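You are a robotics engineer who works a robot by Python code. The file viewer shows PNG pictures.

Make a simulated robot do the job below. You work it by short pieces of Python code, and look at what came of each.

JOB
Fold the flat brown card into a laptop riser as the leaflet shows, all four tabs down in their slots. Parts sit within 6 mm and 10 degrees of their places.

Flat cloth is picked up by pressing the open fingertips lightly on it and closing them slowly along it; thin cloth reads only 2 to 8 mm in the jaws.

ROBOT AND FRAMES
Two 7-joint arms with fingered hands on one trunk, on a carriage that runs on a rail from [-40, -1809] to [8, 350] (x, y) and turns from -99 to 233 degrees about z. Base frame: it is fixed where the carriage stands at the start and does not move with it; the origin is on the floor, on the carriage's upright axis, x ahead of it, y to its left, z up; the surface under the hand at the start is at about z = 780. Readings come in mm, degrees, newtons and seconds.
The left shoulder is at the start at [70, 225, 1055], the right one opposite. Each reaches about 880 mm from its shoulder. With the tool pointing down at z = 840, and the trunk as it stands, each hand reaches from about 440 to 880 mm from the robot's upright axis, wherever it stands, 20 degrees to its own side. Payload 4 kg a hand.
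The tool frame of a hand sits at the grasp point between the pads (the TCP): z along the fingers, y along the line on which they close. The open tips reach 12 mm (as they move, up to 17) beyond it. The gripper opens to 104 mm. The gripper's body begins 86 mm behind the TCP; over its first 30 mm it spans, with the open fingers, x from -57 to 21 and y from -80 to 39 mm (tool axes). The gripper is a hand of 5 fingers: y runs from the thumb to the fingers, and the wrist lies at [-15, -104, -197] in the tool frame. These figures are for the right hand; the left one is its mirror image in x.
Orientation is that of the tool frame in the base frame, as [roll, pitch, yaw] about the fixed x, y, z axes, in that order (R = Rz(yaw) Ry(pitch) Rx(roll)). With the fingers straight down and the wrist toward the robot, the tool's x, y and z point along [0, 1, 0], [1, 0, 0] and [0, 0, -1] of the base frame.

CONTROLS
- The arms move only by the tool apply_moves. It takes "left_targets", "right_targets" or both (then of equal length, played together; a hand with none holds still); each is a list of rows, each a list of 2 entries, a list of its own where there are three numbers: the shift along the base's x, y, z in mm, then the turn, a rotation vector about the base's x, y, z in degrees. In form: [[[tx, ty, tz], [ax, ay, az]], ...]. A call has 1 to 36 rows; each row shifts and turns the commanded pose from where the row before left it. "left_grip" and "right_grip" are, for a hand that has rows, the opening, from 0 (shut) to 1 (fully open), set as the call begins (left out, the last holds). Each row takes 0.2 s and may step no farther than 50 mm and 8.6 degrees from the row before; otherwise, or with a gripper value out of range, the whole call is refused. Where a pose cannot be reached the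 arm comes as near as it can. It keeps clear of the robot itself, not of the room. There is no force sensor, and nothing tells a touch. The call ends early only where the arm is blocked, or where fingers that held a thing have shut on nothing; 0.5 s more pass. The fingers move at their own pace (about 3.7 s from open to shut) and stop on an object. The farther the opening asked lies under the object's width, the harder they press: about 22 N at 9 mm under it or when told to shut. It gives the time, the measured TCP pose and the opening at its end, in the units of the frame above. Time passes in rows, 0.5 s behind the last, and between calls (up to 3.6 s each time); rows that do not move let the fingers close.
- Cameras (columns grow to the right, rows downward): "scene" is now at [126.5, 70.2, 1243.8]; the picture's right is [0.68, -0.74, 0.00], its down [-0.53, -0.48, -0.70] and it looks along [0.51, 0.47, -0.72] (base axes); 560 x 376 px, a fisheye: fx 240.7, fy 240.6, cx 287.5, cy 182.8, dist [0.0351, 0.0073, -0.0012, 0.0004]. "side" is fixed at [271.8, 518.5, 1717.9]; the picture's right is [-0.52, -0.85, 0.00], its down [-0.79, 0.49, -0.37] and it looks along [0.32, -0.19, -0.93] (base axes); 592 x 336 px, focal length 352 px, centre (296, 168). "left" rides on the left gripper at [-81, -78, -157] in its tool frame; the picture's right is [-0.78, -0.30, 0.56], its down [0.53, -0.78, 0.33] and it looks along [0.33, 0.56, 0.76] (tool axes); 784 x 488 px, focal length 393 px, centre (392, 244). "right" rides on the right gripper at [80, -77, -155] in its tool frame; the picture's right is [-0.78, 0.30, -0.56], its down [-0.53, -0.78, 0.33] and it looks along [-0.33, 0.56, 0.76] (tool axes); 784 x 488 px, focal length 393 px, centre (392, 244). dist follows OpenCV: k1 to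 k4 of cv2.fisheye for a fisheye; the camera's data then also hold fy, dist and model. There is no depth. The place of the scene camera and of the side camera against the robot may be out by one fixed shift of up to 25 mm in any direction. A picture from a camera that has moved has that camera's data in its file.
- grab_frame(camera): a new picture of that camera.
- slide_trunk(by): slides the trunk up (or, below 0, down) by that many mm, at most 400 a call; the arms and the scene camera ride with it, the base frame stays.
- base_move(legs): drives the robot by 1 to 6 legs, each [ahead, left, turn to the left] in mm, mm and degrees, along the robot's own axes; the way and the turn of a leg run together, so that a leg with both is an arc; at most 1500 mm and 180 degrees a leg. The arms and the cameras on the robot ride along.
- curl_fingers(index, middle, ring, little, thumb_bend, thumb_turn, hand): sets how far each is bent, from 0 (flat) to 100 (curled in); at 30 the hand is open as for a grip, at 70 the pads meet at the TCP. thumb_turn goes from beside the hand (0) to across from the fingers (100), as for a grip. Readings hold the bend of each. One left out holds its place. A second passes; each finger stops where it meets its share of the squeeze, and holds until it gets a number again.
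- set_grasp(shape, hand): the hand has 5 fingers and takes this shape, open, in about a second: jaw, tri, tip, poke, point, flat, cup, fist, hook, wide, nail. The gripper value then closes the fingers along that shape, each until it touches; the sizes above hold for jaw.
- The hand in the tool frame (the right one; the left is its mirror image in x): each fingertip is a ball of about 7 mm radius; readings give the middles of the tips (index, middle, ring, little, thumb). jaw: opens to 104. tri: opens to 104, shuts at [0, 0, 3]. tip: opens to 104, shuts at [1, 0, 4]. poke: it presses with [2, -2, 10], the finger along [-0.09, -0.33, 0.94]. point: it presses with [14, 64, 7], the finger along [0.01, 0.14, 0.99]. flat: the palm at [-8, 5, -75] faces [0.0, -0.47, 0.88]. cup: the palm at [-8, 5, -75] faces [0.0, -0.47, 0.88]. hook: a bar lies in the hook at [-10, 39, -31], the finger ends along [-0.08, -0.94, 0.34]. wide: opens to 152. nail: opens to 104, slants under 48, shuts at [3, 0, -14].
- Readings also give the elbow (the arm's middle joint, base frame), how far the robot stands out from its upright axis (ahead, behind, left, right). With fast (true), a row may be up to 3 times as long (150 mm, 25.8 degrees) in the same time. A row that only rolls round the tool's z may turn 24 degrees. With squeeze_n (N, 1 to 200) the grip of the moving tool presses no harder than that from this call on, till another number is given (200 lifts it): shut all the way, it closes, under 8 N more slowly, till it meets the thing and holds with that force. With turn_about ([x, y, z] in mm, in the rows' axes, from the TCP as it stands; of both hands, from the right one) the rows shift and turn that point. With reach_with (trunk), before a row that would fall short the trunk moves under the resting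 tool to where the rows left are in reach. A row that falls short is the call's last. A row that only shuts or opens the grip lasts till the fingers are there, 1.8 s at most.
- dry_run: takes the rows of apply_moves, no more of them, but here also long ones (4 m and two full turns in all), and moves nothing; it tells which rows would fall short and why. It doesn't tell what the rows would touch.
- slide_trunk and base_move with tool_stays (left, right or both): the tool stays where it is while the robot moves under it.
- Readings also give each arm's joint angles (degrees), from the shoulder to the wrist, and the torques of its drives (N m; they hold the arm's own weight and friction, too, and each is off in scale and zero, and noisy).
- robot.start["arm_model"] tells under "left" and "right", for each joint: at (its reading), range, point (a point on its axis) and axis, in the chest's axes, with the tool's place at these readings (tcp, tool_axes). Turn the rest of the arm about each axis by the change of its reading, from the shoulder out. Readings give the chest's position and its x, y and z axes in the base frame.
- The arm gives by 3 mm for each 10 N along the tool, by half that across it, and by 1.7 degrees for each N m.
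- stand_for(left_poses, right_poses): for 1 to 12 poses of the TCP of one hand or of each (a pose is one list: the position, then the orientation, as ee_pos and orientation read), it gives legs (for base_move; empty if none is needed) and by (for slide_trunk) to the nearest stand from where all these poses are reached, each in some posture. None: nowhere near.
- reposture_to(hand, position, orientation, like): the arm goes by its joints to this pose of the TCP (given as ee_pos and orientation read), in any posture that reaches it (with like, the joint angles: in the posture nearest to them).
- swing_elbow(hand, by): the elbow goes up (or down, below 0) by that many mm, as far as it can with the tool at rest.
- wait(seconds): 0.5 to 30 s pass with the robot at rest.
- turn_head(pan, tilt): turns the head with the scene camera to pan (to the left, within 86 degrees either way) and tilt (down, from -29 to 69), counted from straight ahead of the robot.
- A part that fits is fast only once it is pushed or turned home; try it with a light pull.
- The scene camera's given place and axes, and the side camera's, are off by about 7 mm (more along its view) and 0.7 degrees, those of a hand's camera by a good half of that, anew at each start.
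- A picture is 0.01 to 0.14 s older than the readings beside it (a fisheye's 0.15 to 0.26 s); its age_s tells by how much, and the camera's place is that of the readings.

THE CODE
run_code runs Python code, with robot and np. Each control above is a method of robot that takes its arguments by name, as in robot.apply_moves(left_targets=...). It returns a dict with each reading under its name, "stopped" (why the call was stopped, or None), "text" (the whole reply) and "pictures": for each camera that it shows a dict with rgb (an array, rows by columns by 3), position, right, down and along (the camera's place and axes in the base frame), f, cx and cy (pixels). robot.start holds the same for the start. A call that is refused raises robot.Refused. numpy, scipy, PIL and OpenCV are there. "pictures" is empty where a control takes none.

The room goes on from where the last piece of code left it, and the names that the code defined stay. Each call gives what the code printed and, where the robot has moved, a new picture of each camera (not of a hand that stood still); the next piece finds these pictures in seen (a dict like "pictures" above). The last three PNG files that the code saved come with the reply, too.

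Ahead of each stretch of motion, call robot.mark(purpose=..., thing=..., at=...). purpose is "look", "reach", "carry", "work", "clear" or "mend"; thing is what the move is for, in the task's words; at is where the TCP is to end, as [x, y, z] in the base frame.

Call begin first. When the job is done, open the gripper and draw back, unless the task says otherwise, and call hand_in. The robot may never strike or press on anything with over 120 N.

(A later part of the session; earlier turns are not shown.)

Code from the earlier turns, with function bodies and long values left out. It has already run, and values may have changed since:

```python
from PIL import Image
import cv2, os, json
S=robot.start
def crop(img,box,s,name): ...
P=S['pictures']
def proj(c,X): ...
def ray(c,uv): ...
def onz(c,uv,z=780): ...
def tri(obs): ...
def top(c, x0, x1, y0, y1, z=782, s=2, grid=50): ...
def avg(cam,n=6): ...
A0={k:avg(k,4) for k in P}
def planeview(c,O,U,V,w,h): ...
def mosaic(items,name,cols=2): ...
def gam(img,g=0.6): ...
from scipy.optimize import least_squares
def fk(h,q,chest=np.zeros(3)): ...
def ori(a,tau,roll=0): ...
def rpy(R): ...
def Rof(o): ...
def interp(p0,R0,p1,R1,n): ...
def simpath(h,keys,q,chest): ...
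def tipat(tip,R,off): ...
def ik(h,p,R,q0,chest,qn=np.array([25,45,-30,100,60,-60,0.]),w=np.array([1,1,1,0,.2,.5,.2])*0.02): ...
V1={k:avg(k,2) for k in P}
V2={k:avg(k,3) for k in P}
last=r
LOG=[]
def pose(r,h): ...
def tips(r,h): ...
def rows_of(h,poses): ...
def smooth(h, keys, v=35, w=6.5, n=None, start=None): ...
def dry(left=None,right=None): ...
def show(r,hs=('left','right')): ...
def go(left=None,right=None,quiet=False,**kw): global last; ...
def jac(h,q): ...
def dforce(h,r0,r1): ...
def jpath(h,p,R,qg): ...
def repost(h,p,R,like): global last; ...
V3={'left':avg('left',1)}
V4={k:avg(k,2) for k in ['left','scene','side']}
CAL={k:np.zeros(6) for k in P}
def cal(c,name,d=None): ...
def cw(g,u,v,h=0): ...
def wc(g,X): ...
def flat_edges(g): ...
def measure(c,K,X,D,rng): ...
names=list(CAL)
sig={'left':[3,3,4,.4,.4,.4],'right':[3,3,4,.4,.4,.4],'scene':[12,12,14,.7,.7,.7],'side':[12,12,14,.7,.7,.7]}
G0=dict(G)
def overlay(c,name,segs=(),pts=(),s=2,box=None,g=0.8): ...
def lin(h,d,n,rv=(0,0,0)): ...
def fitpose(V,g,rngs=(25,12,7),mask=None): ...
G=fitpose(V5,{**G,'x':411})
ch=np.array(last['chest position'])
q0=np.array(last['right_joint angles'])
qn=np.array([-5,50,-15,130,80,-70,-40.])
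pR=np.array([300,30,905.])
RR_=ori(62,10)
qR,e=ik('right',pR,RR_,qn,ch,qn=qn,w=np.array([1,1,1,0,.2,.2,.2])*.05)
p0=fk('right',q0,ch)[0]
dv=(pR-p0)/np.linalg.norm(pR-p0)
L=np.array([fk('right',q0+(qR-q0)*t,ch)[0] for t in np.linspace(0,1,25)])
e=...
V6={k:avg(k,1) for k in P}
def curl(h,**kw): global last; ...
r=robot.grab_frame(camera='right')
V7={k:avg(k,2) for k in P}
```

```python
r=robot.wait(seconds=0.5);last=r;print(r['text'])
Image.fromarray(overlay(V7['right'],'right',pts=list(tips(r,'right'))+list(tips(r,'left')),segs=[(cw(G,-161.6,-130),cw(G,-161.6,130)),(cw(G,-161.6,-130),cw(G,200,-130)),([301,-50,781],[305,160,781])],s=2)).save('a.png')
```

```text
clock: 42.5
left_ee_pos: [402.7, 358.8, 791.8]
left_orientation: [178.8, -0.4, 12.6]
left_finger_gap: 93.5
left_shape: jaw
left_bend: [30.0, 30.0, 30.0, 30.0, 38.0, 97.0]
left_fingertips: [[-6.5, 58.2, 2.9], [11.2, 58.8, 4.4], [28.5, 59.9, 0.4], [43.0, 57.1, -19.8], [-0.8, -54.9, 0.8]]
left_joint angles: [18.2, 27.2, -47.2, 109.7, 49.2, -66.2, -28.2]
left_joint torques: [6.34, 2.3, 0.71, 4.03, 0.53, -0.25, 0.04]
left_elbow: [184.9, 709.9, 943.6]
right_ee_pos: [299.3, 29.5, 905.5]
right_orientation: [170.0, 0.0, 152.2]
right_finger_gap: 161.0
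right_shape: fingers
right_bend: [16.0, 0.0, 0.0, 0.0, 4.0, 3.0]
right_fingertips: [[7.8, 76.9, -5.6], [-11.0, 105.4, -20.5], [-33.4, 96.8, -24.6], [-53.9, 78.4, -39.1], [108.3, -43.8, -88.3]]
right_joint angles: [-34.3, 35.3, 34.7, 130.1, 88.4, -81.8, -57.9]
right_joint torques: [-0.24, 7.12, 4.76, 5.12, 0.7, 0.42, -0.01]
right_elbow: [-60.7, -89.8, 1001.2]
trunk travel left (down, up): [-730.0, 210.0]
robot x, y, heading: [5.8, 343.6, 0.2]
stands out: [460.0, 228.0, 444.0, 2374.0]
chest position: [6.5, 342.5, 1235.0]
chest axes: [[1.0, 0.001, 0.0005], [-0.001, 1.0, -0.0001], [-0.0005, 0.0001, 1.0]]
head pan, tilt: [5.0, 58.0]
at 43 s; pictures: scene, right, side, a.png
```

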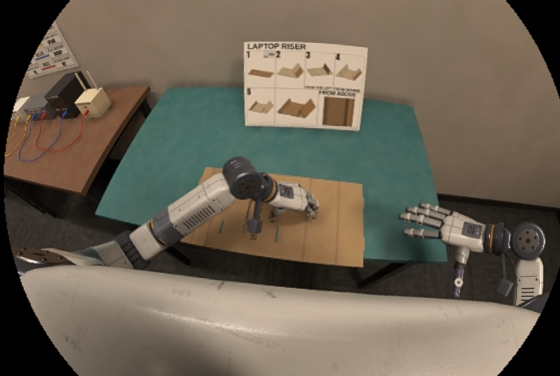

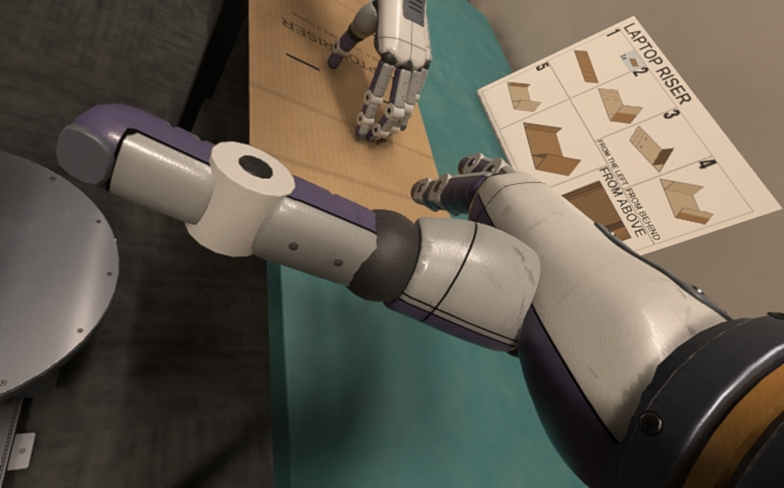

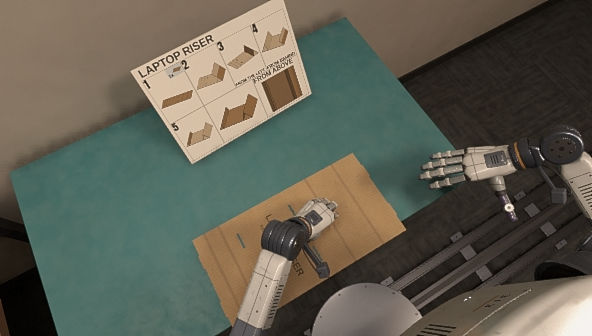

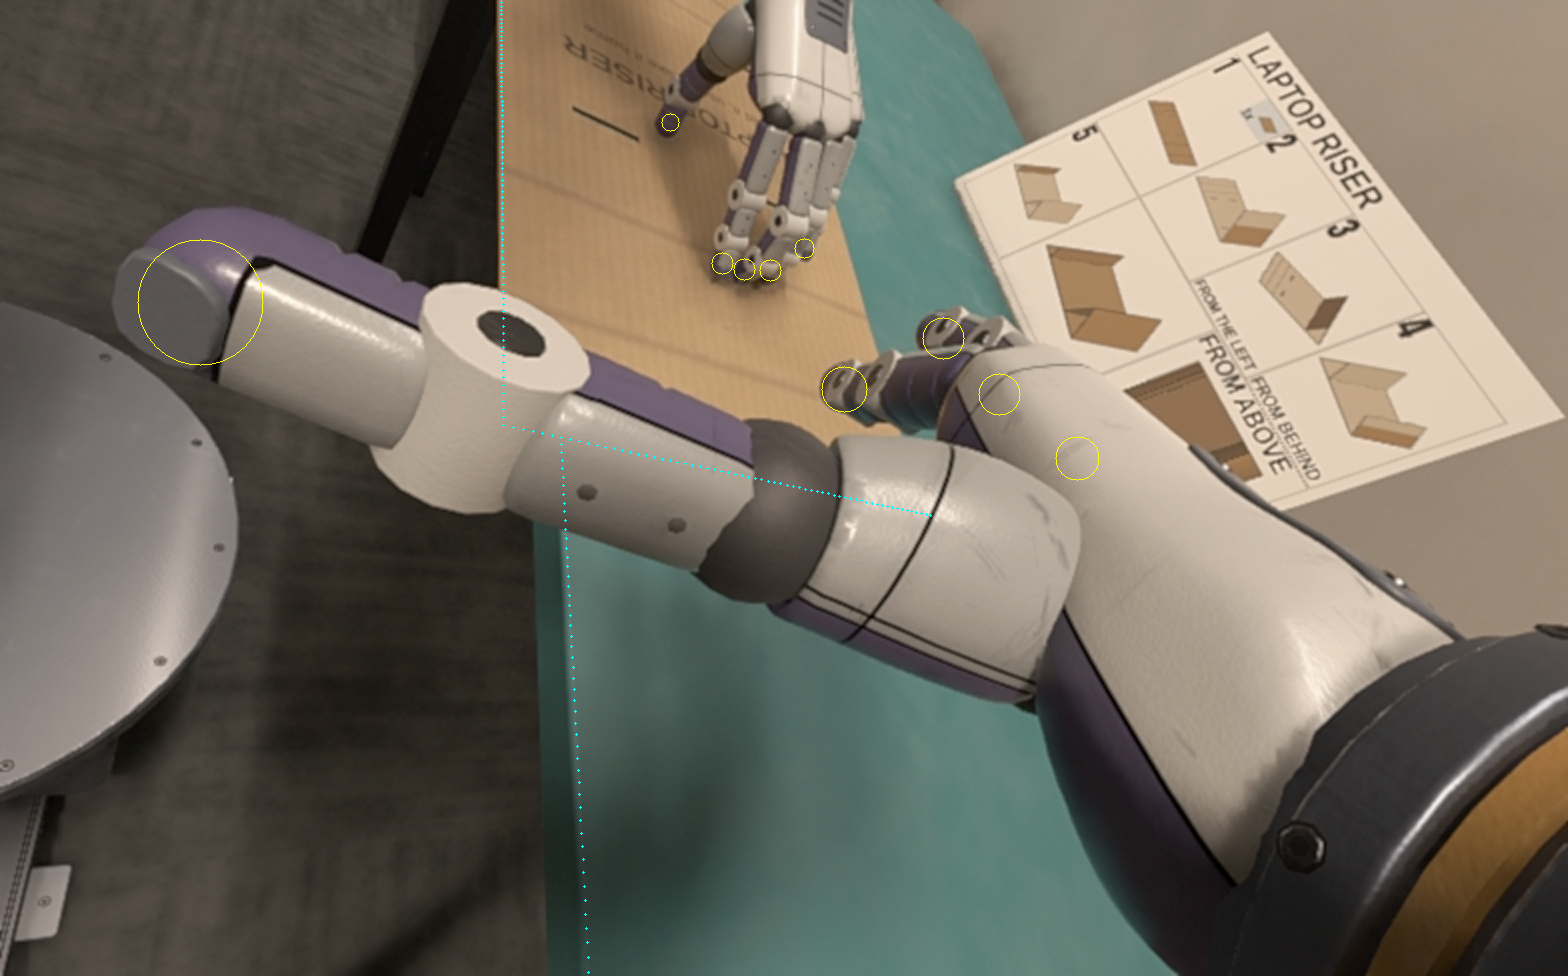

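```python
TIPOBS={'right':([0,1,2,4],[(406.5,223.5),(427.5,239.8),(452.2,251.2),(339,445)]),'left':([0,1,2,4],[(381.7,224),(359.5,240.5),(333.8,252.5),(456.7,455.5)])}
views=[(k,V[k],0) for V in (A0,V1,V2,V3,V4) for k in V if not(k=='side' and V is not V2)]+[(k,V6[k],1) for k in V6]
keys=[k for k in G0 if k not in('sw','z')];G0['z']=783.3;p1=np.array([G['x'],G['y'],G['yaw']]);nk=len(keys)
jit=np.zeros((len(views),6))
def two(g,p1): return [flat_edges(g),flat_edges({**g,'x':p1[0],'y':p1[1],'yaw':p1[2]})]
for rng in (12,8,8):
    EE=two(G0,p1);Ms=[measure(cal(c,k),*EE[j],rng) for k,c,j in views]
    # the table's front face is seen from the near side: leave that edge out there
    Ms=[tuple(a[[EE[0][0][i]!='t' or (c['position'][0]>250) for i in m[0]]] for a in m) if len(m[0]) else m for m,(k,c,j) in zip(Ms,views)]
    def res(x):
        g={**G0,**dict(zip(keys,x))};EE=two(g,x[nk:nk+3]);cs=x[nk+3:nk+27].reshape(4,6);jj=x[nk+27:].reshape(-1,6);o=[]
        for (k,c,e),(I,pt,n),j in zip(views,Ms,jj):
            if len(I): o.append(((proj(cal(c,k,cs[names.index(k)]+j),EE[e][1][I])-pt)*n).sum(1))
        o=np.concatenate(o);o=np.sign(o)*np.sqrt(np.log1p((o/.5)**2))*.5
        t=[((proj(cal(A0[h],h,cs[names.index(h)]),tips(S,h)[I])-np.array(uv))/1.5).ravel() for h,(I,uv) in TIPOBS.items()]
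        return np.concatenate([o]+t+[cs[i]/sig[k] for i,k in enumerate(names)]+[(jj/[.6,.6,.6,.08,.08,.08]).ravel()])
    s=least_squares(res,np.r_[[G0[k] for k in keys],p1,np.concatenate([CAL[k] for k in names]),jit.ravel()],max_nfev=25)
    G0.update(dict(zip(keys,s.x)));p1=s.x[nk:nk+3];jit=s.x[nk+27:].reshape(-1,6)
    for i,k in enumerate(names): CAL[k]=s.x[nk+3+6*i:nk+9+6*i]
print([len(m[0]) for m in Ms]);print({k:round(float(v),2) for k,v in G0.items()},p1)
for k in CAL: print(k,np.round(CAL[k],2).tolist())
G={**G0,'x':p1[0],'y':p1[1],'yaw':p1[2]}
def tedge(y): return np.array([G['tx']+np.tan(np.radians(-G['ta']))*(y-400),y,G['z']-2.5])
ue=-G['w1']-G['f1']
Image.fromarray(overlay(V6['right'],'right',pts=list(tips(LOG[-2],'right'))+list(tips(r,'left')),segs=[(cw(G,ue,-130),cw(G,ue,130)),(cw(G,ue,-130),cw(G,200,-130)),(tedge(-50),tedge(160))],s=4,box=(220,30,500,300))).save('a.png')
print(cw(G,ue,-130),tedge(162))
```

```text
[248, 15, 192, 250, 54, 94, 251, 78, 108, 289, 97, 77, 140, 116, 69, 49, 172]
{'x': 473.39, 'y': 319.75, 'yaw': -5.49, 'z': 783.3, 'W': 260.07, 'B': 269.36, 'w1': 87.8, 'f1': 73.88, 'w2': 41.63, 'f2': 33.73, 's1': 76.2, 's2': 233.48, 'sw': 6.0, 'tx': 310.26, 'ta': -1.28} [413.  317.8  -1.6]
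scene [-1.02, 13.82, -5.82, 0.41, -0.23, -0.85]
right [4.07, 0.31, -8.12, 0.17, -0.33, 0.32]
left [-2.98, -1.13, 3.12, 0.23, -0.11, 0.55]
side [6.1, -0.13, 2.11, -0.14, 0.06, -0.05]
[278.4 159.9 783.3] [305.  162.  780.8]
at 43 s; pictures: a.png
```

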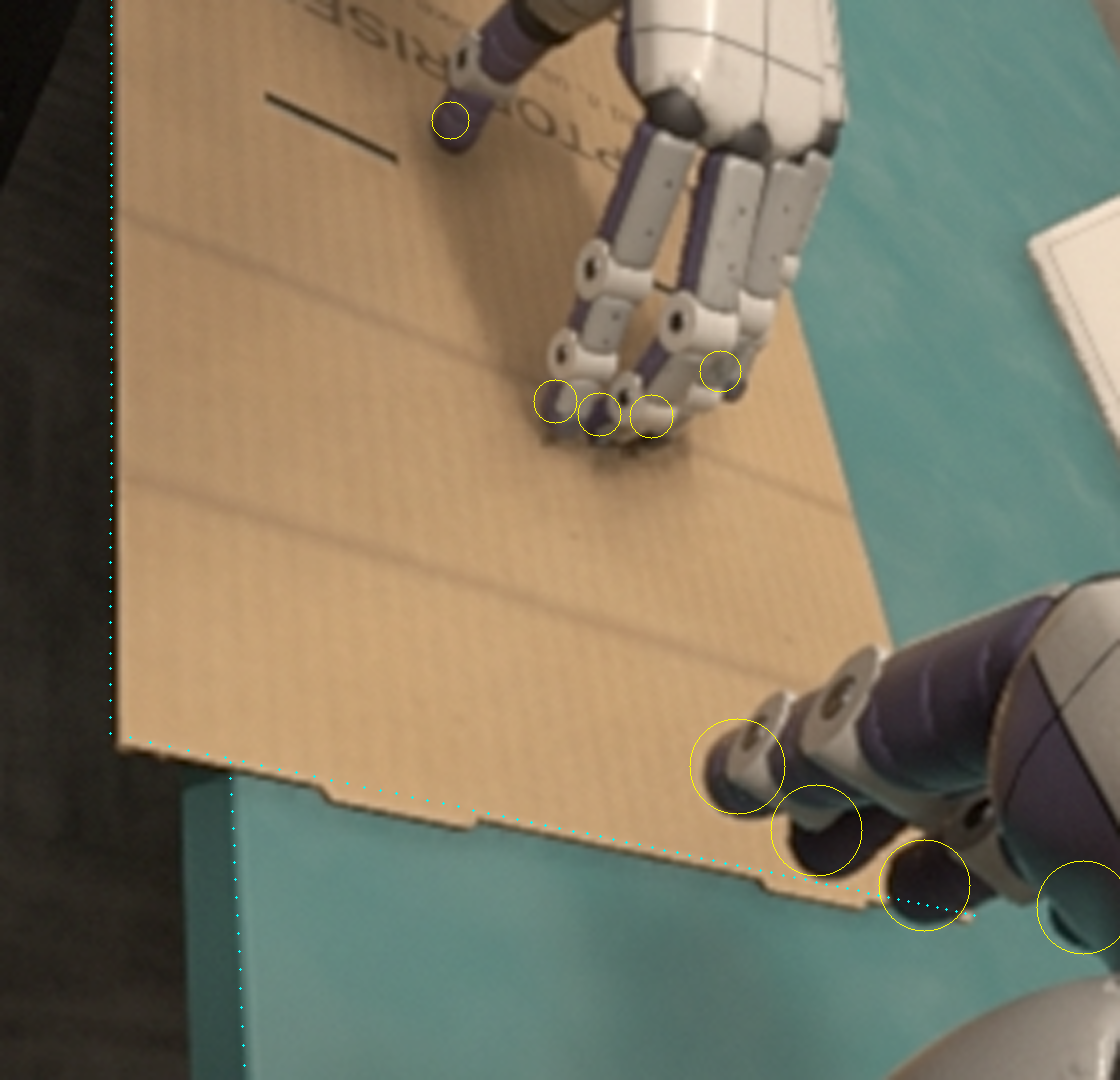

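```python
IO={'right':np.array(last['right_fingertips'][0])}
R0=ori(75,20,-12)
def at(h,X,R): return tipat(X,R,IO[h])
def handpts(h,pz):
    p,R=pz;sx=1 if h=='right' else -1
    pts=dict(zip(['index','middle','ring','little','thumb'],last[h+'_fingertips']));pts.update(mcp_l=[-55*sx,10,-70],palm_l=[-55*sx,-50,-100],ring_=[-15*sx,-60,-138],wrist=[-15*sx,-104,-197],cam=[80*sx,-77,-155])
    for k,v in pts.items(): print(' ',k,p+R@np.array(v,float),end=';')
    print()
handpts('right',at('right',[293,162,769],R0))
path=smooth('right',[at('right',[290,128,815],R0),at('right',[290,140,780],R0)],v=18,w=4)
dry(right=path+[at('right',[293,162,769],R0),at('right',[300,190,835],R0),at('right',[350,330,915],ori(75,0)),at('right',[380,450,800],ori(75,-20)),at('right',[380,400,795],ori(75,-25))])
robot.mark(purpose="reach",thing="right end of the card (tall wall and flap)",at=at('right',[293,162,769],R0)[0].tolist())
r=go(right=path);print(tips(r,'right'))
def look(name='a.png',segs=(),cams=('right','scene','left','side'),center=None,half=110,size=680,n=1,draw=True):
    global V
    V={k:avg(k,n) for k in cams};ims=[]
    for k in cams:
        c=cal(V[k],k);X=np.array(center if center is not None else tips(last,'right')[0]);uv=proj(c,X);hp=int(half*c['f']/np.linalg.norm(X-c['position']));H,W=c['rgb'].shape[:2];hp=min(hp,H//2)
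        uv=np.nan_to_num(uv);x0=int(np.clip(uv[0]-hp,0,W-2*hp));y0=int(np.clip(uv[1]-hp,0,H-2*hp))
        im=overlay(V[k],k,segs=segs,pts=(list(tips(last,'right'))+list(tips(last,'left'))) if draw else (),s=size/(2*hp),box=(x0,y0,x0+2*hp,y0+2*hp));ims.append(cv2.resize(im,(size,size)))
    while len(ims)%2: ims.append(ims[0]*0)
    Image.fromarray(np.vstack([np.hstack(ims[i:i+2]) for i in range(0,len(ims),2)])).save(name)
look(segs=[(cw(G,ue,-130),cw(G,ue,130)),(cw(G,ue,-130),cw(G,200,-130)),(tedge(-50),tedge(160))],half=70)
```

```text
index [293. 162. 769.];  middle [311.6 179.5 796.1];  ring [330.1 164.7 801.7];  little [342.3 138.4 813.1];  thumb [154.1  52.5 783.7];  mcp_l [322.8  66.1 818.9];  palm_l [304.    2.2 826.4];  ring_ [253.9  -7.6 849.6];  wrist [229.9 -64.9 889.1];  cam [156.5  -4.  839.8];
every row is in reach
right fingertips at the last pose, as now bent (base frame): [[380.0, 402.0, 797.0], [407.0, 426.0, 796.0], [426.0, 415.0, 803.0], [444.0, 399.0, 825.0], [264.0, 354.0, 921.0]]
right tcp [286.4  68.6 751. ] err [0.9 0.2 0.3] rot err [ 0. -0. -0.] bend [16.0, 0.0, 0.0, 0.0, 4.0, 3.0] q [-33.6, 22.8, 19.8, 108.0, 88.6, -74.9, -105.2]
[[289.8 140.1 782.8]
 [309.5 157.7 807.4]
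 [328.  142.9 812.9]
 [340.2 116.6 824.4]
 [152.   30.7 795. ]]
at 50 s; pictures: scene, right, side, a.png
```

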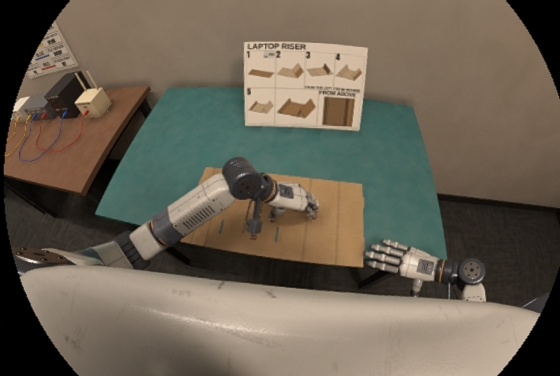

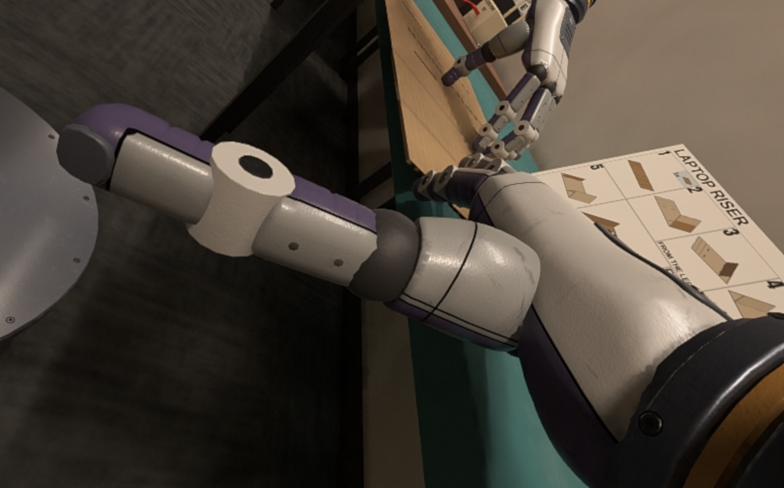

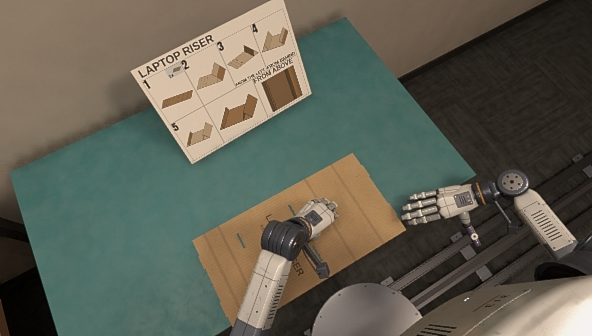

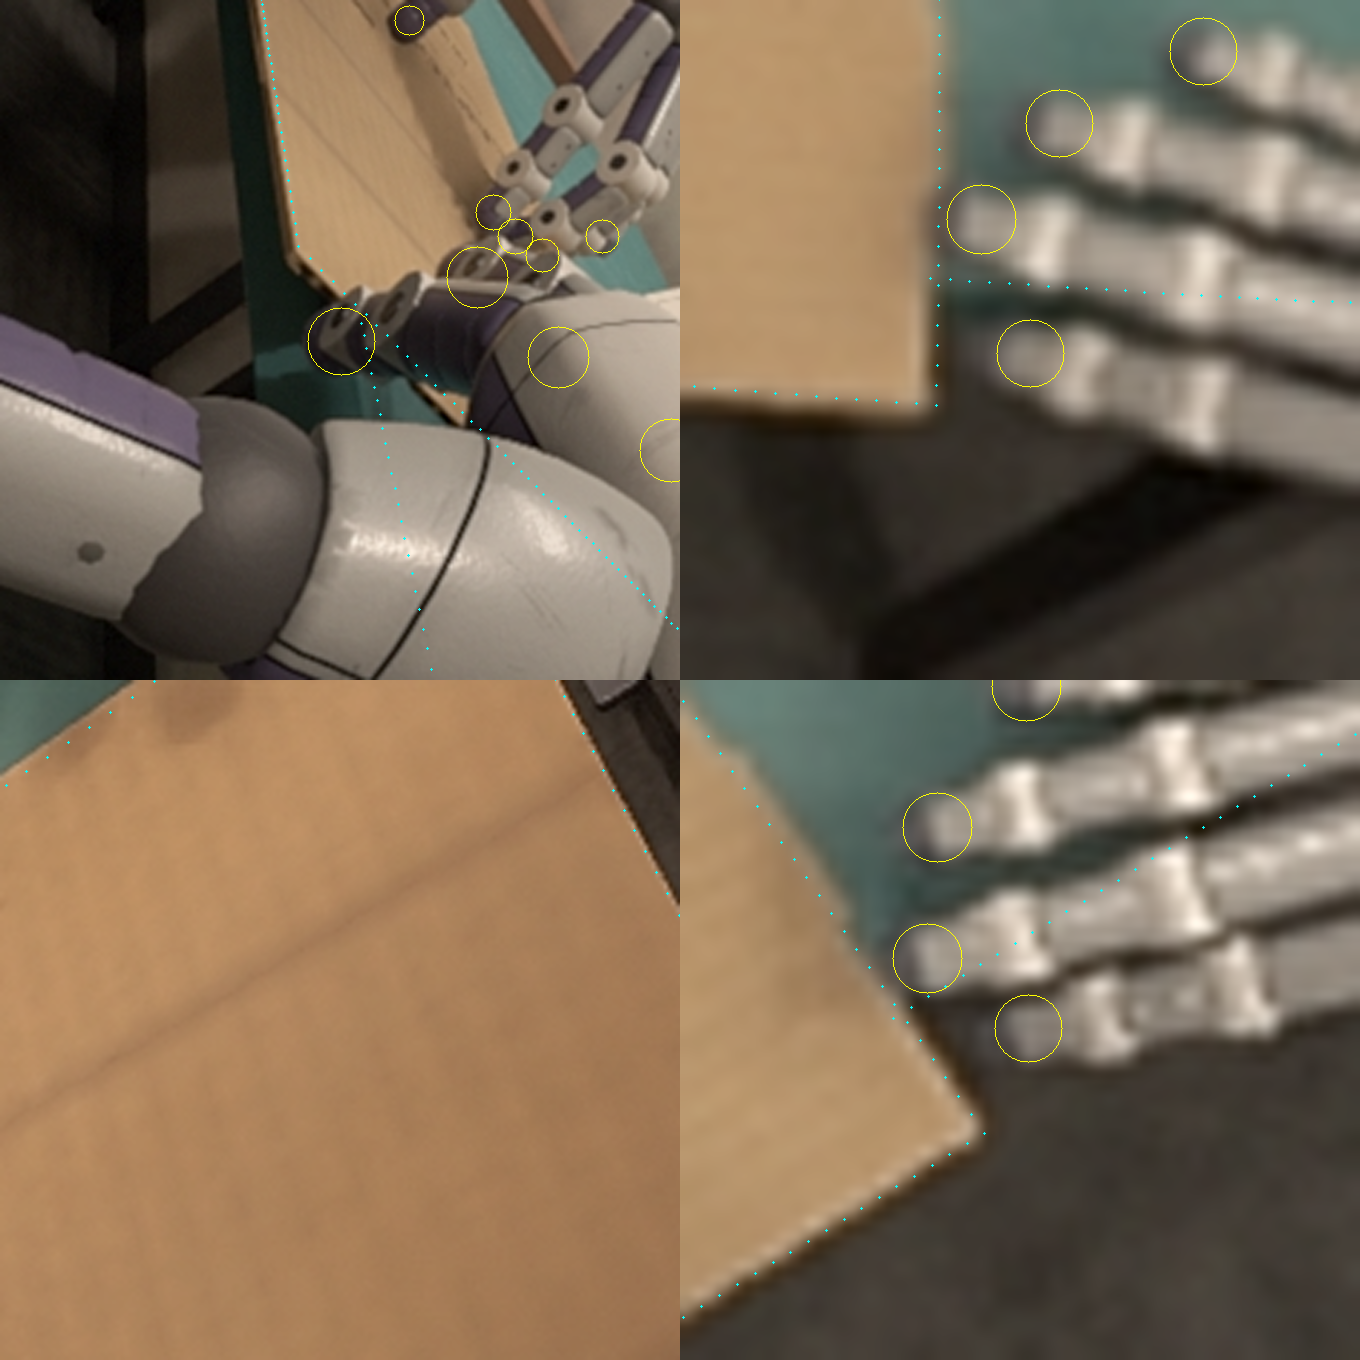

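```python
DZ={'right':-1.5,'left':0}
T=2.5
def side_dims(s): return (G['w1'],G['f1']) if s=='right' else (G['w2'],G['f2'])
def sw(s,a,v,h):
    # a: distance inward from that end's base crease
    return cw(G,a if s=='right' else G['B']-a,v,h)
def chain(s,t1,t2,d=0,n=0):
    w,f=side_dims(s);a=np.radians(t1);b=np.radians(t1+t2)
    return w*np.array([-np.cos(a),np.sin(a)])+(f-d)*np.array([-np.cos(b),np.sin(b)])+n*np.array([-np.sin(b),-np.cos(b)])
def ball(s,t1,t2,d,n,v):
    a,h=chain(s,t1,t2,d,n+T);return sw(s,a,v,h+DZ[s])
def model(s,t1,t2):
    w,f=side_dims(s);Q=[np.zeros(2),chain(s,t1,t2,f),chain(s,t1,t2)];o=[]
    for q in Q: o.append((sw(s,q[0],-130,q[1]),sw(s,q[0],130,q[1])))
    for v in(-130,130):
        for q,p in zip(Q,Q[1:]): o.append((sw(s,q[0],v,q[1]),sw(s,p[0],v,p[1])))
    o.append((sw(s,0,-130,0),sw(s,150,-130,0)))
    return o
print(last['right_fingertips'],wc(G,[293,161,768]))
v0=-116
path=smooth('right',[at('right',[291,148,769],R0),at('right',ball('right',0,0,2,12,v0),R0)],v=8)
r=go(right=path);rR0=r
robot.mark(purpose="work",thing="right end of the card: lift it and start its crease",at=at('right',ball('right',0,55,14,7,-108),R0)[0].tolist())
path=[at('right',ball('right',0,ph,np.interp(ph,[0,45,60],[3,10,15]),np.interp(ph,[0,45],[10,7]),v0),R0) for ph in (2,6,11,16,20)]
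r=go(right=path);print(dforce('right',rR0,r),r['right_fingertips'][0])
look(segs=model('right',0,20),half=70)
```

```text
[[8.3, 77.5, -8.3], [-11.0, 105.4, -20.5], [-33.4, 96.8, -24.6], [-53.9, 78.4, -39.1], [108.3, -43.8, -88.3]] [-160.1 -115.5  -15.3]
right tcp [288.4  90.6 739.6] err [0.4 0.8 1.6] rot err [ 0. -0. -0.] bend [17.0, 0.0, 0.0, 0.0, 4.0, 3.0] q [-32.8, 21.1, 16.9, 107.9, 86.0, -73.0, -105.1]
right tcp [288.6  94.7 765.7] err [0.5 0.5 0.5] rot err [-0.3  0.1  0.2] bend [16.0, 0.0, 0.0, 0.0, 4.0, 3.0] q [-34.1, 21.0, 18.4, 113.1, 85.4, -74.2, -101.0]
[ 1.3  0.2 -2.5] [8.1, 75.9, -6.2]
at 55 s; pictures: scene, right, left, side, a.png
```

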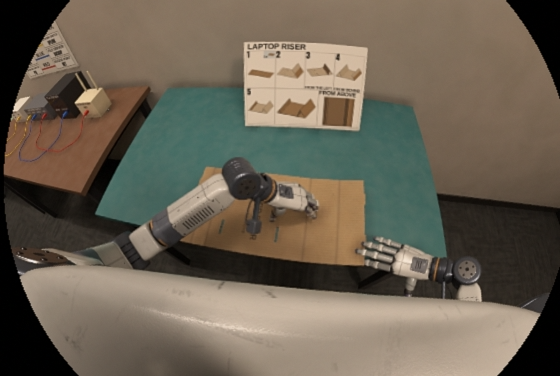

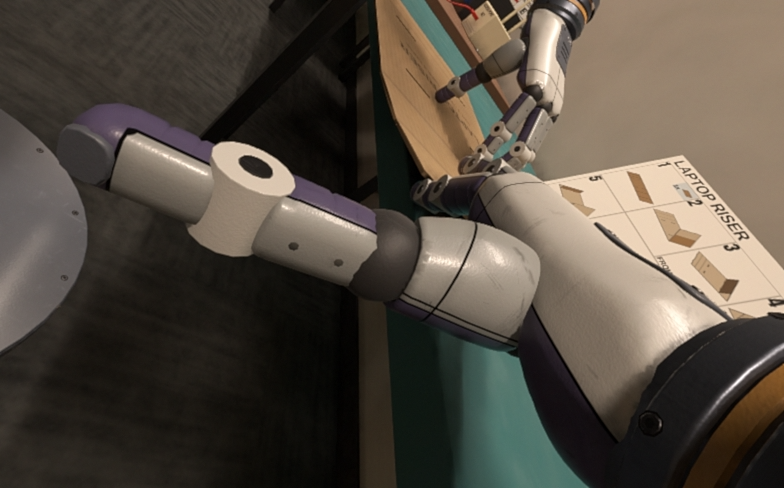

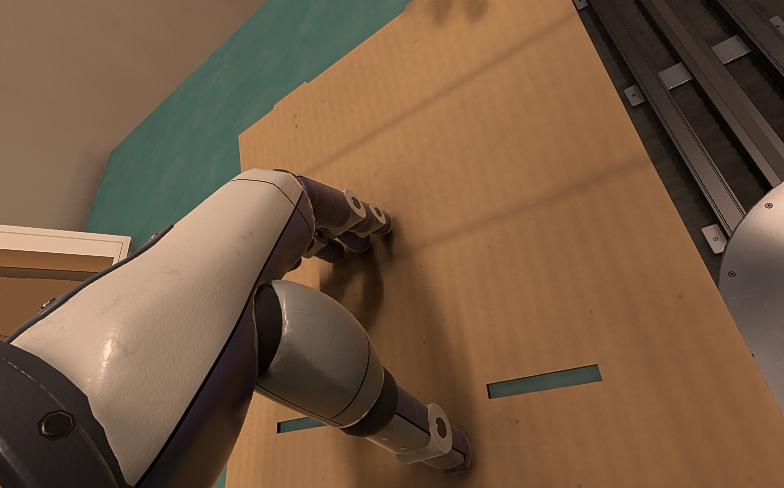

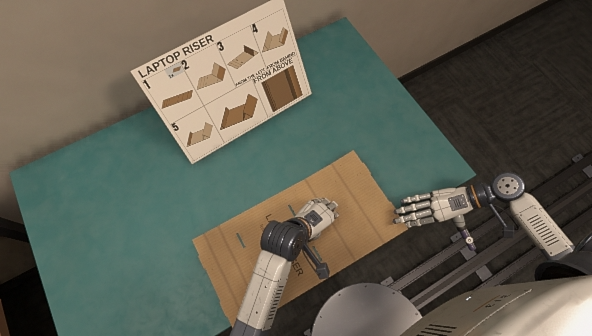

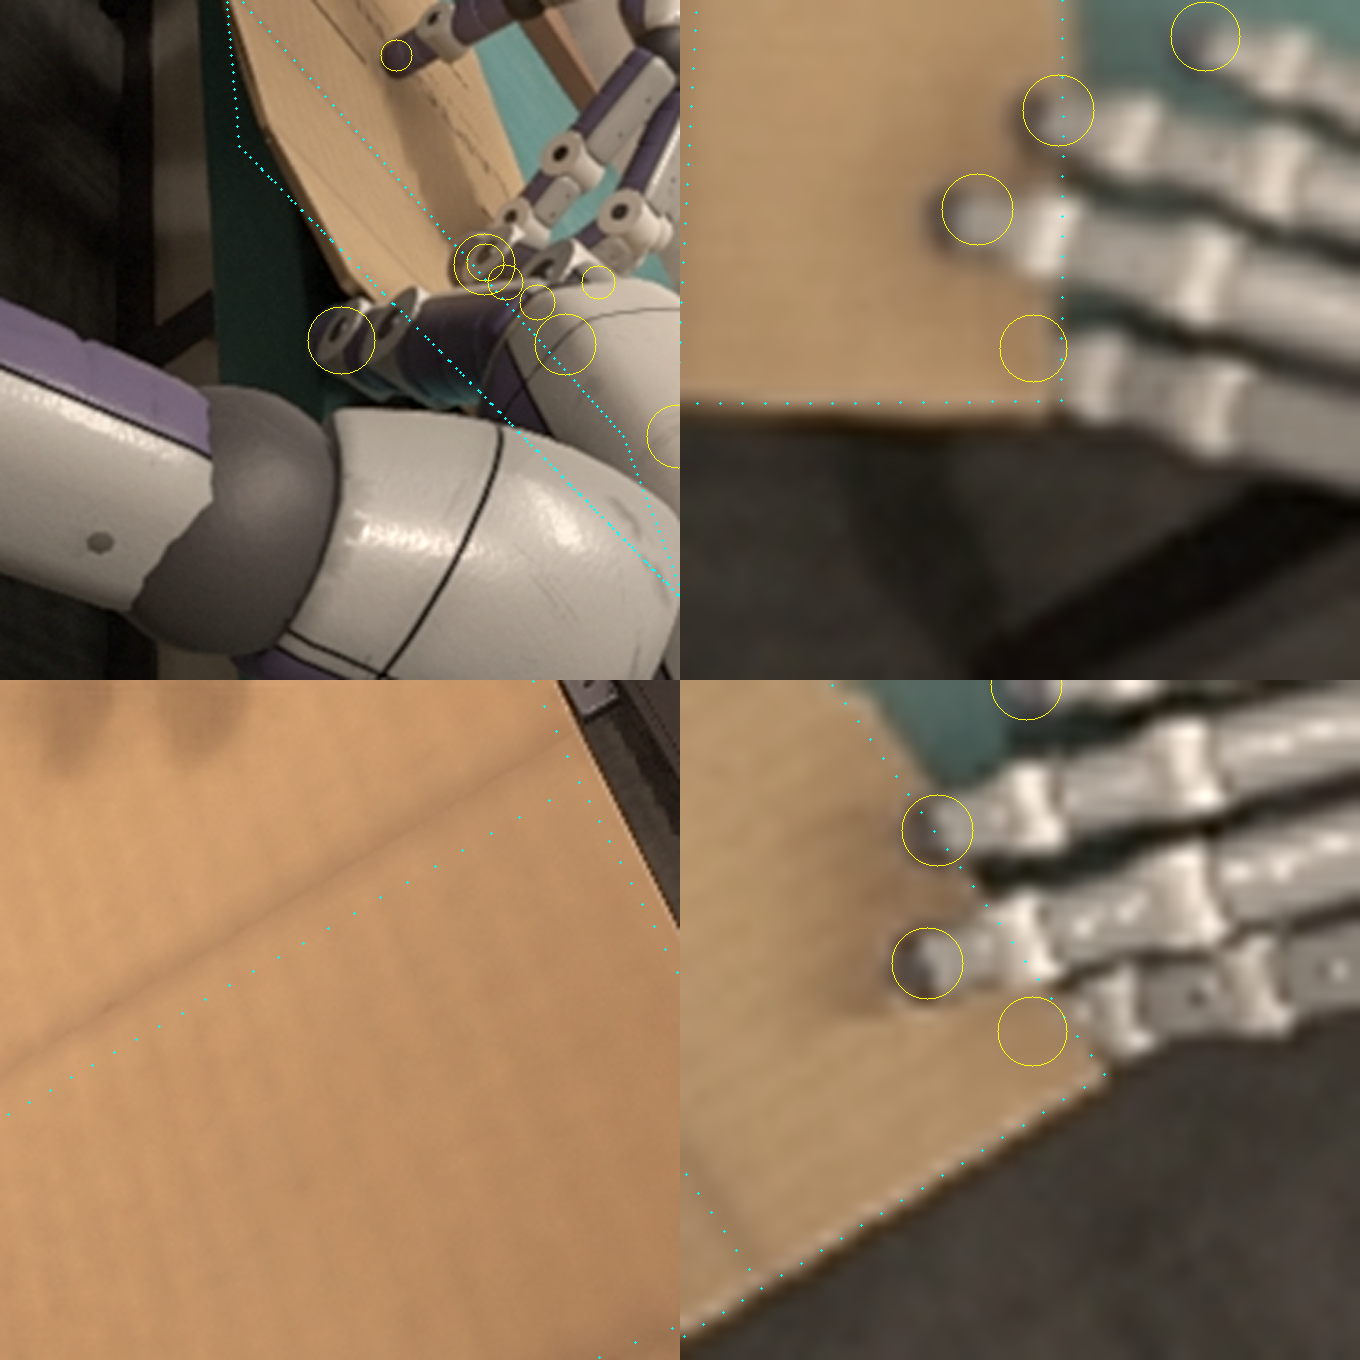

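```python
show(last);print(tips(last,'left'),dforce('left',rR0,last),last['left_joint torques'],rR0['left_joint torques'])
print(last['right_joint torques'],rR0['right_joint torques'])
Image.fromarray(overlay(V['right'],'right',segs=model('right',8,5),s=5,box=(350,0,600,240))).save('a.png')
Image.fromarray(overlay(V['left'],'left',segs=model('right',8,5),s=2)).save('b.png')
crop(gam(V['right']['rgb']),(350,0,600,240),5,'c.png')
```

```text
left tcp [401.8 358.5 792.8] err [-0.2 -1.5  3.3] rot err [-0.9 -0.6  0.1] bend [30.0, 31.0, 30.0, 30.0, 29.0, 97.0] q [17.9, 27.4, -47.0, 109.8, 49.6, -65.5, -28.6]
right tcp [288.6  94.7 765.7] err [0.5 0.5 0.5] rot err [-0.3  0.1  0.2] bend [16.0, 0.0, 0.0, 0.0, 4.0, 3.0] q [-34.1, 21.0, 18.4, 113.1, 85.4, -74.2, -101.0]
[[408.2 300.2 791.9]
 [424.1 304.  791.4]
 [442.7 306.3 794.7]
 [455.9 312.8 814.9]
 [388.7 415.  789.4]] [0.1 0.2 1.9] [5.42, 2.9, 0.44, 3.63, 0.22, -0.42, 0.05] [5.81, 2.62, 1.17, 4.25, 0.36, -0.1, 0.01]
[-1.09, 4.79, 3.22, 7.3, 1.5, -0.03, 0.04] [-0.73, 4.86, 3.01, 6.65, 1.03, -0.23, 0.03]
at 55 s; pictures: a.png, b.png, c.png
```

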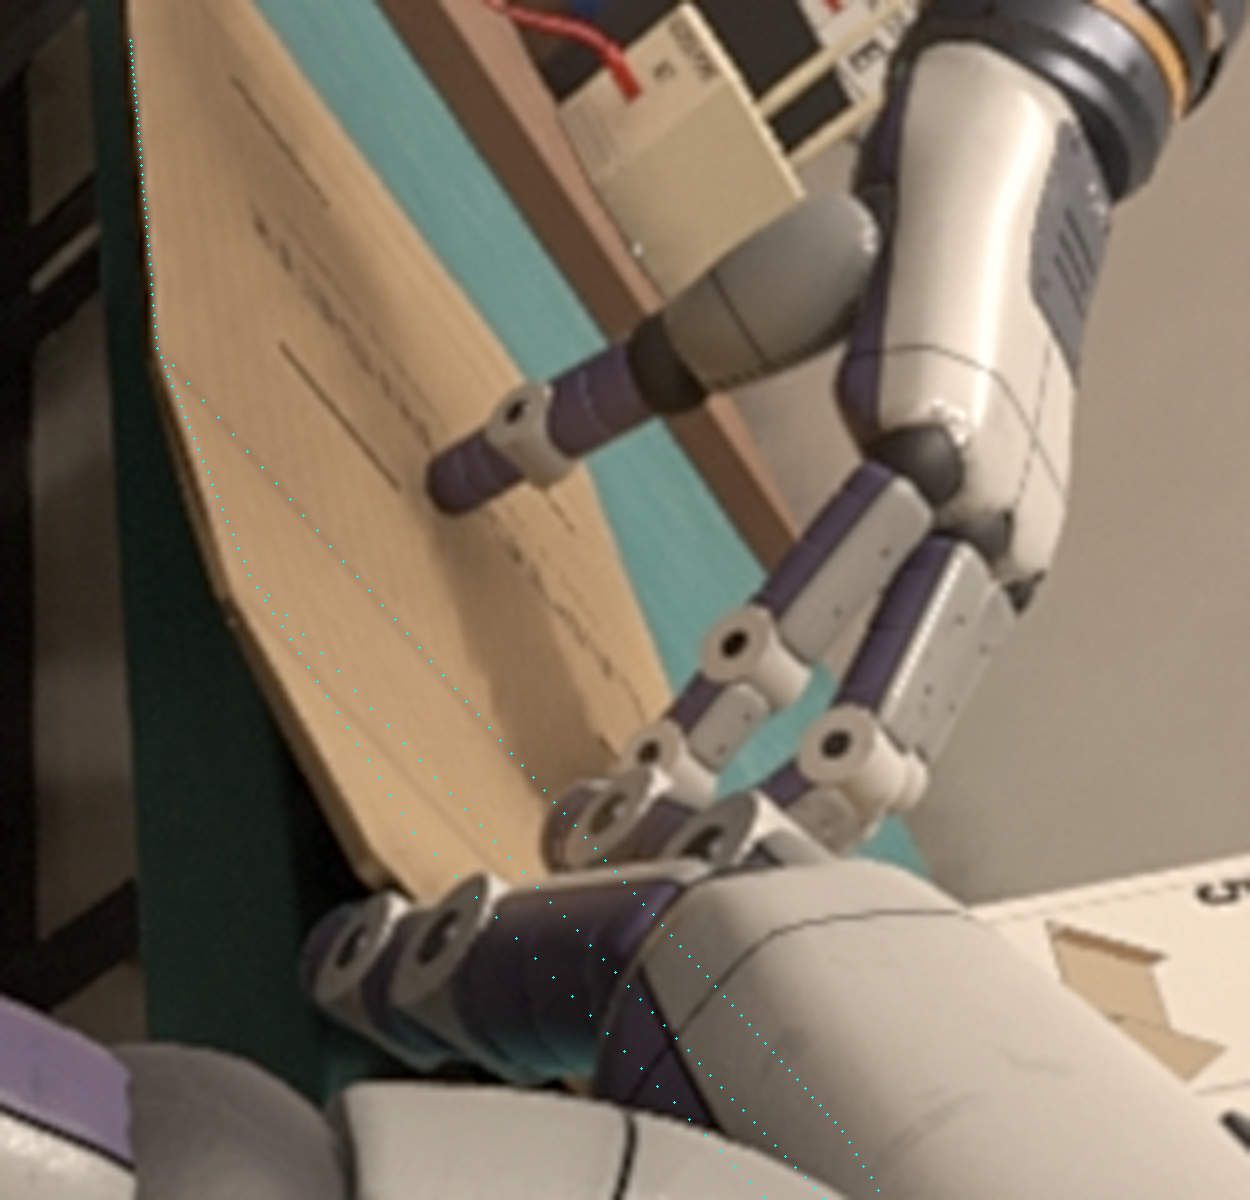

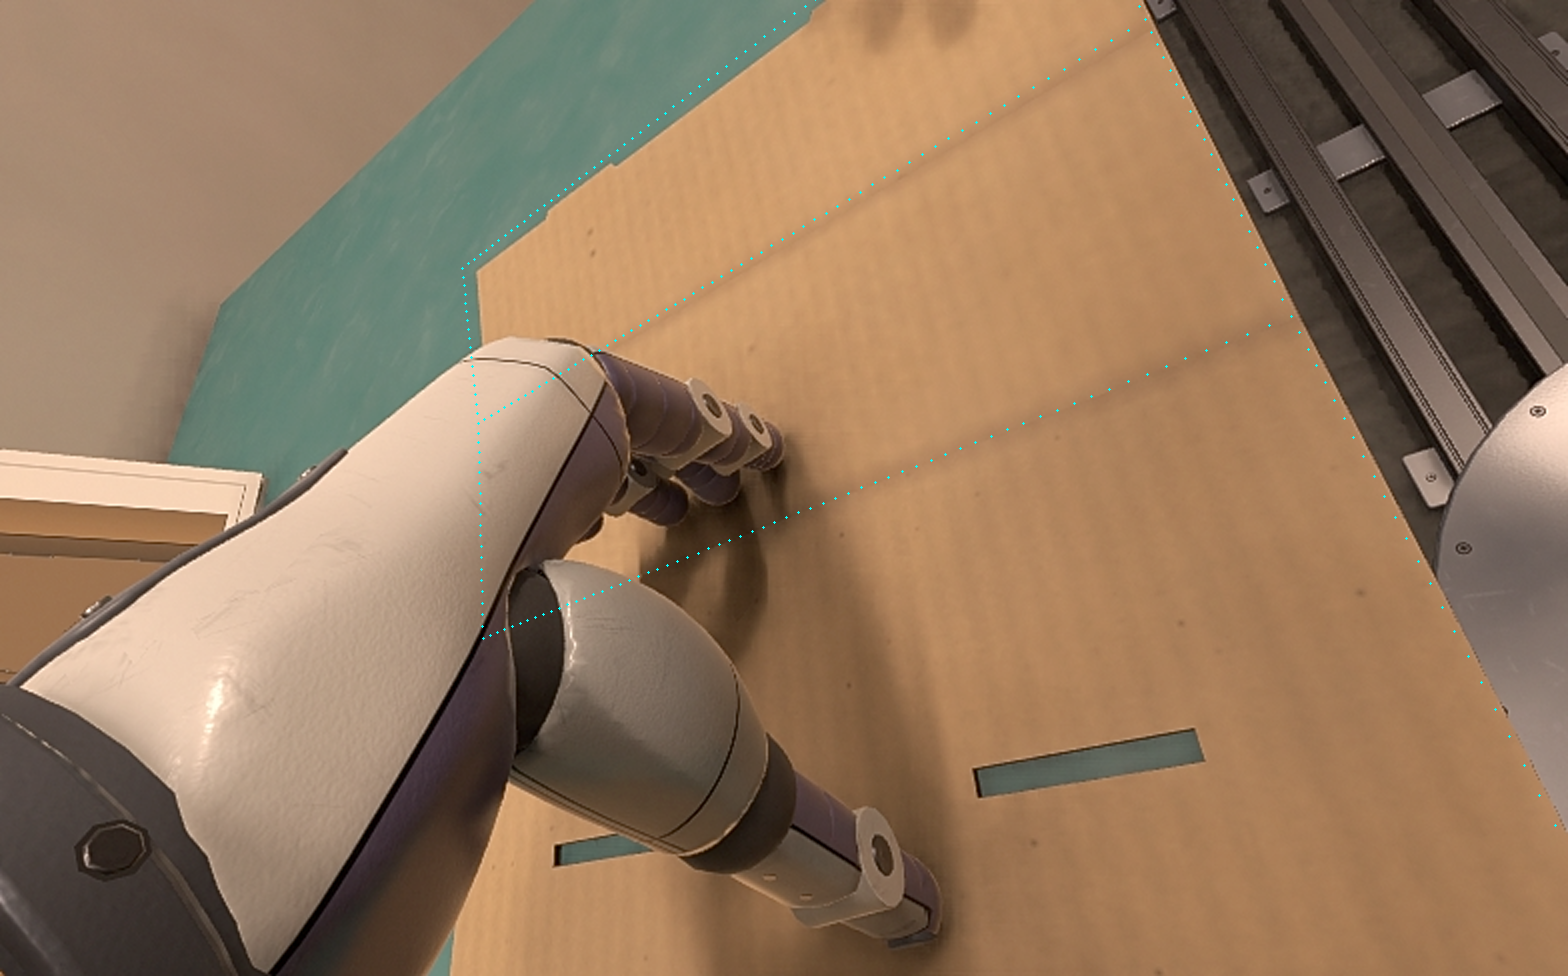

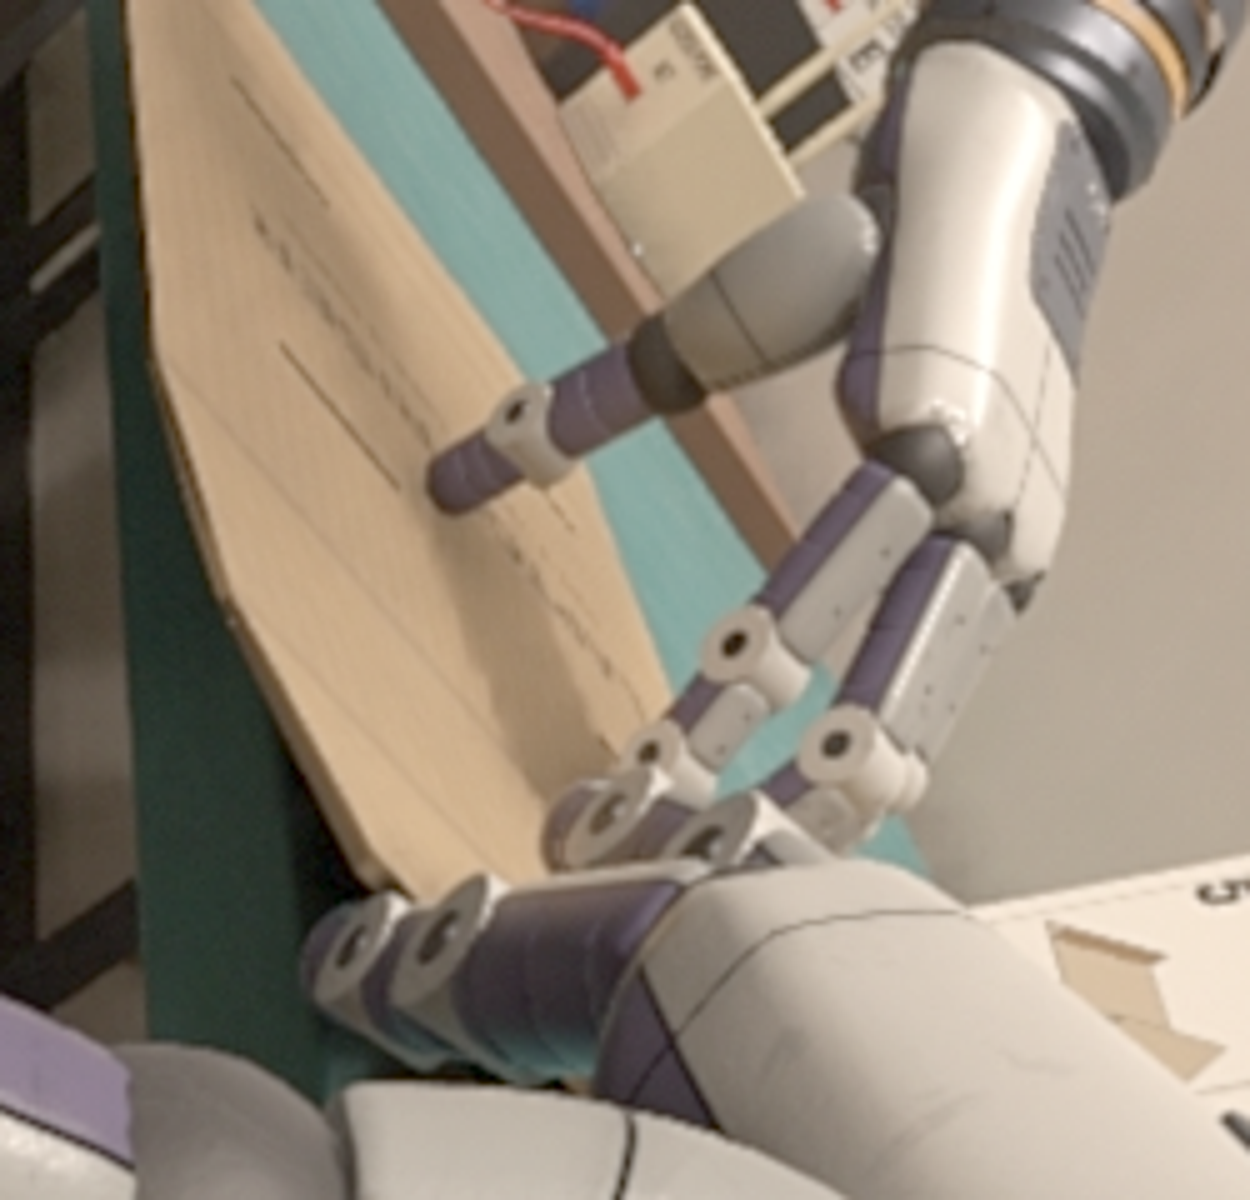

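```python
path=[at('right',ball('right',8,ph-8,np.interp(ph,[0,45,60],[3,11,15]),np.interp(ph,[0,45],[11,7]),np.interp(ph,[15,50],[-116,-108])),R0) for ph in (16,21,26,31,36,41,45)]
pl=lin('left',[0,0,-2],2);pl+= [pl[-1]]*5
r=go(right=path,left=pl);print(dforce('right',rR0,r),dforce('left',rR0,r),r['right_fingertips'][0],wc(G,tips(r,'left')))
look(segs=model('right',8,37),half=110,center=cw(G,-80,-90,20))
```

```text
left tcp [402.6 358.8 795.6] err [ 0.6 -1.2  8.1] rot err [-1.6 -1.1  0.1] bend [30.0, 31.0, 30.0, 30.0, 34.0, 97.0] q [17.5, 27.7, -46.6, 110.1, 50.1, -64.6, -29.1]
right tcp [293.3 110.8 801.8] err [-2.2 -0.4 -0.7] rot err [-0.1 -0.1  0.3] bend [24.0, 0.0, 0.0, 0.0, 4.0, 3.0] q [-34.3, 21.9, 18.4, 120.2, 84.1, -74.3, -93.5]
[-1.2 -5.4 -1.1] [-1.4  3.9 10.3] [9.2, 68.8, -1.6] [[-17.4  -3.5  12.2]
 [-11.1  12.5  10.9]
 [-10.3  30.8  15.2]
 [ -3.1  43.6  35.4]
 [ 98.7 -26.    8.6]]
at 58 s; pictures: scene, right, side, a.png
```

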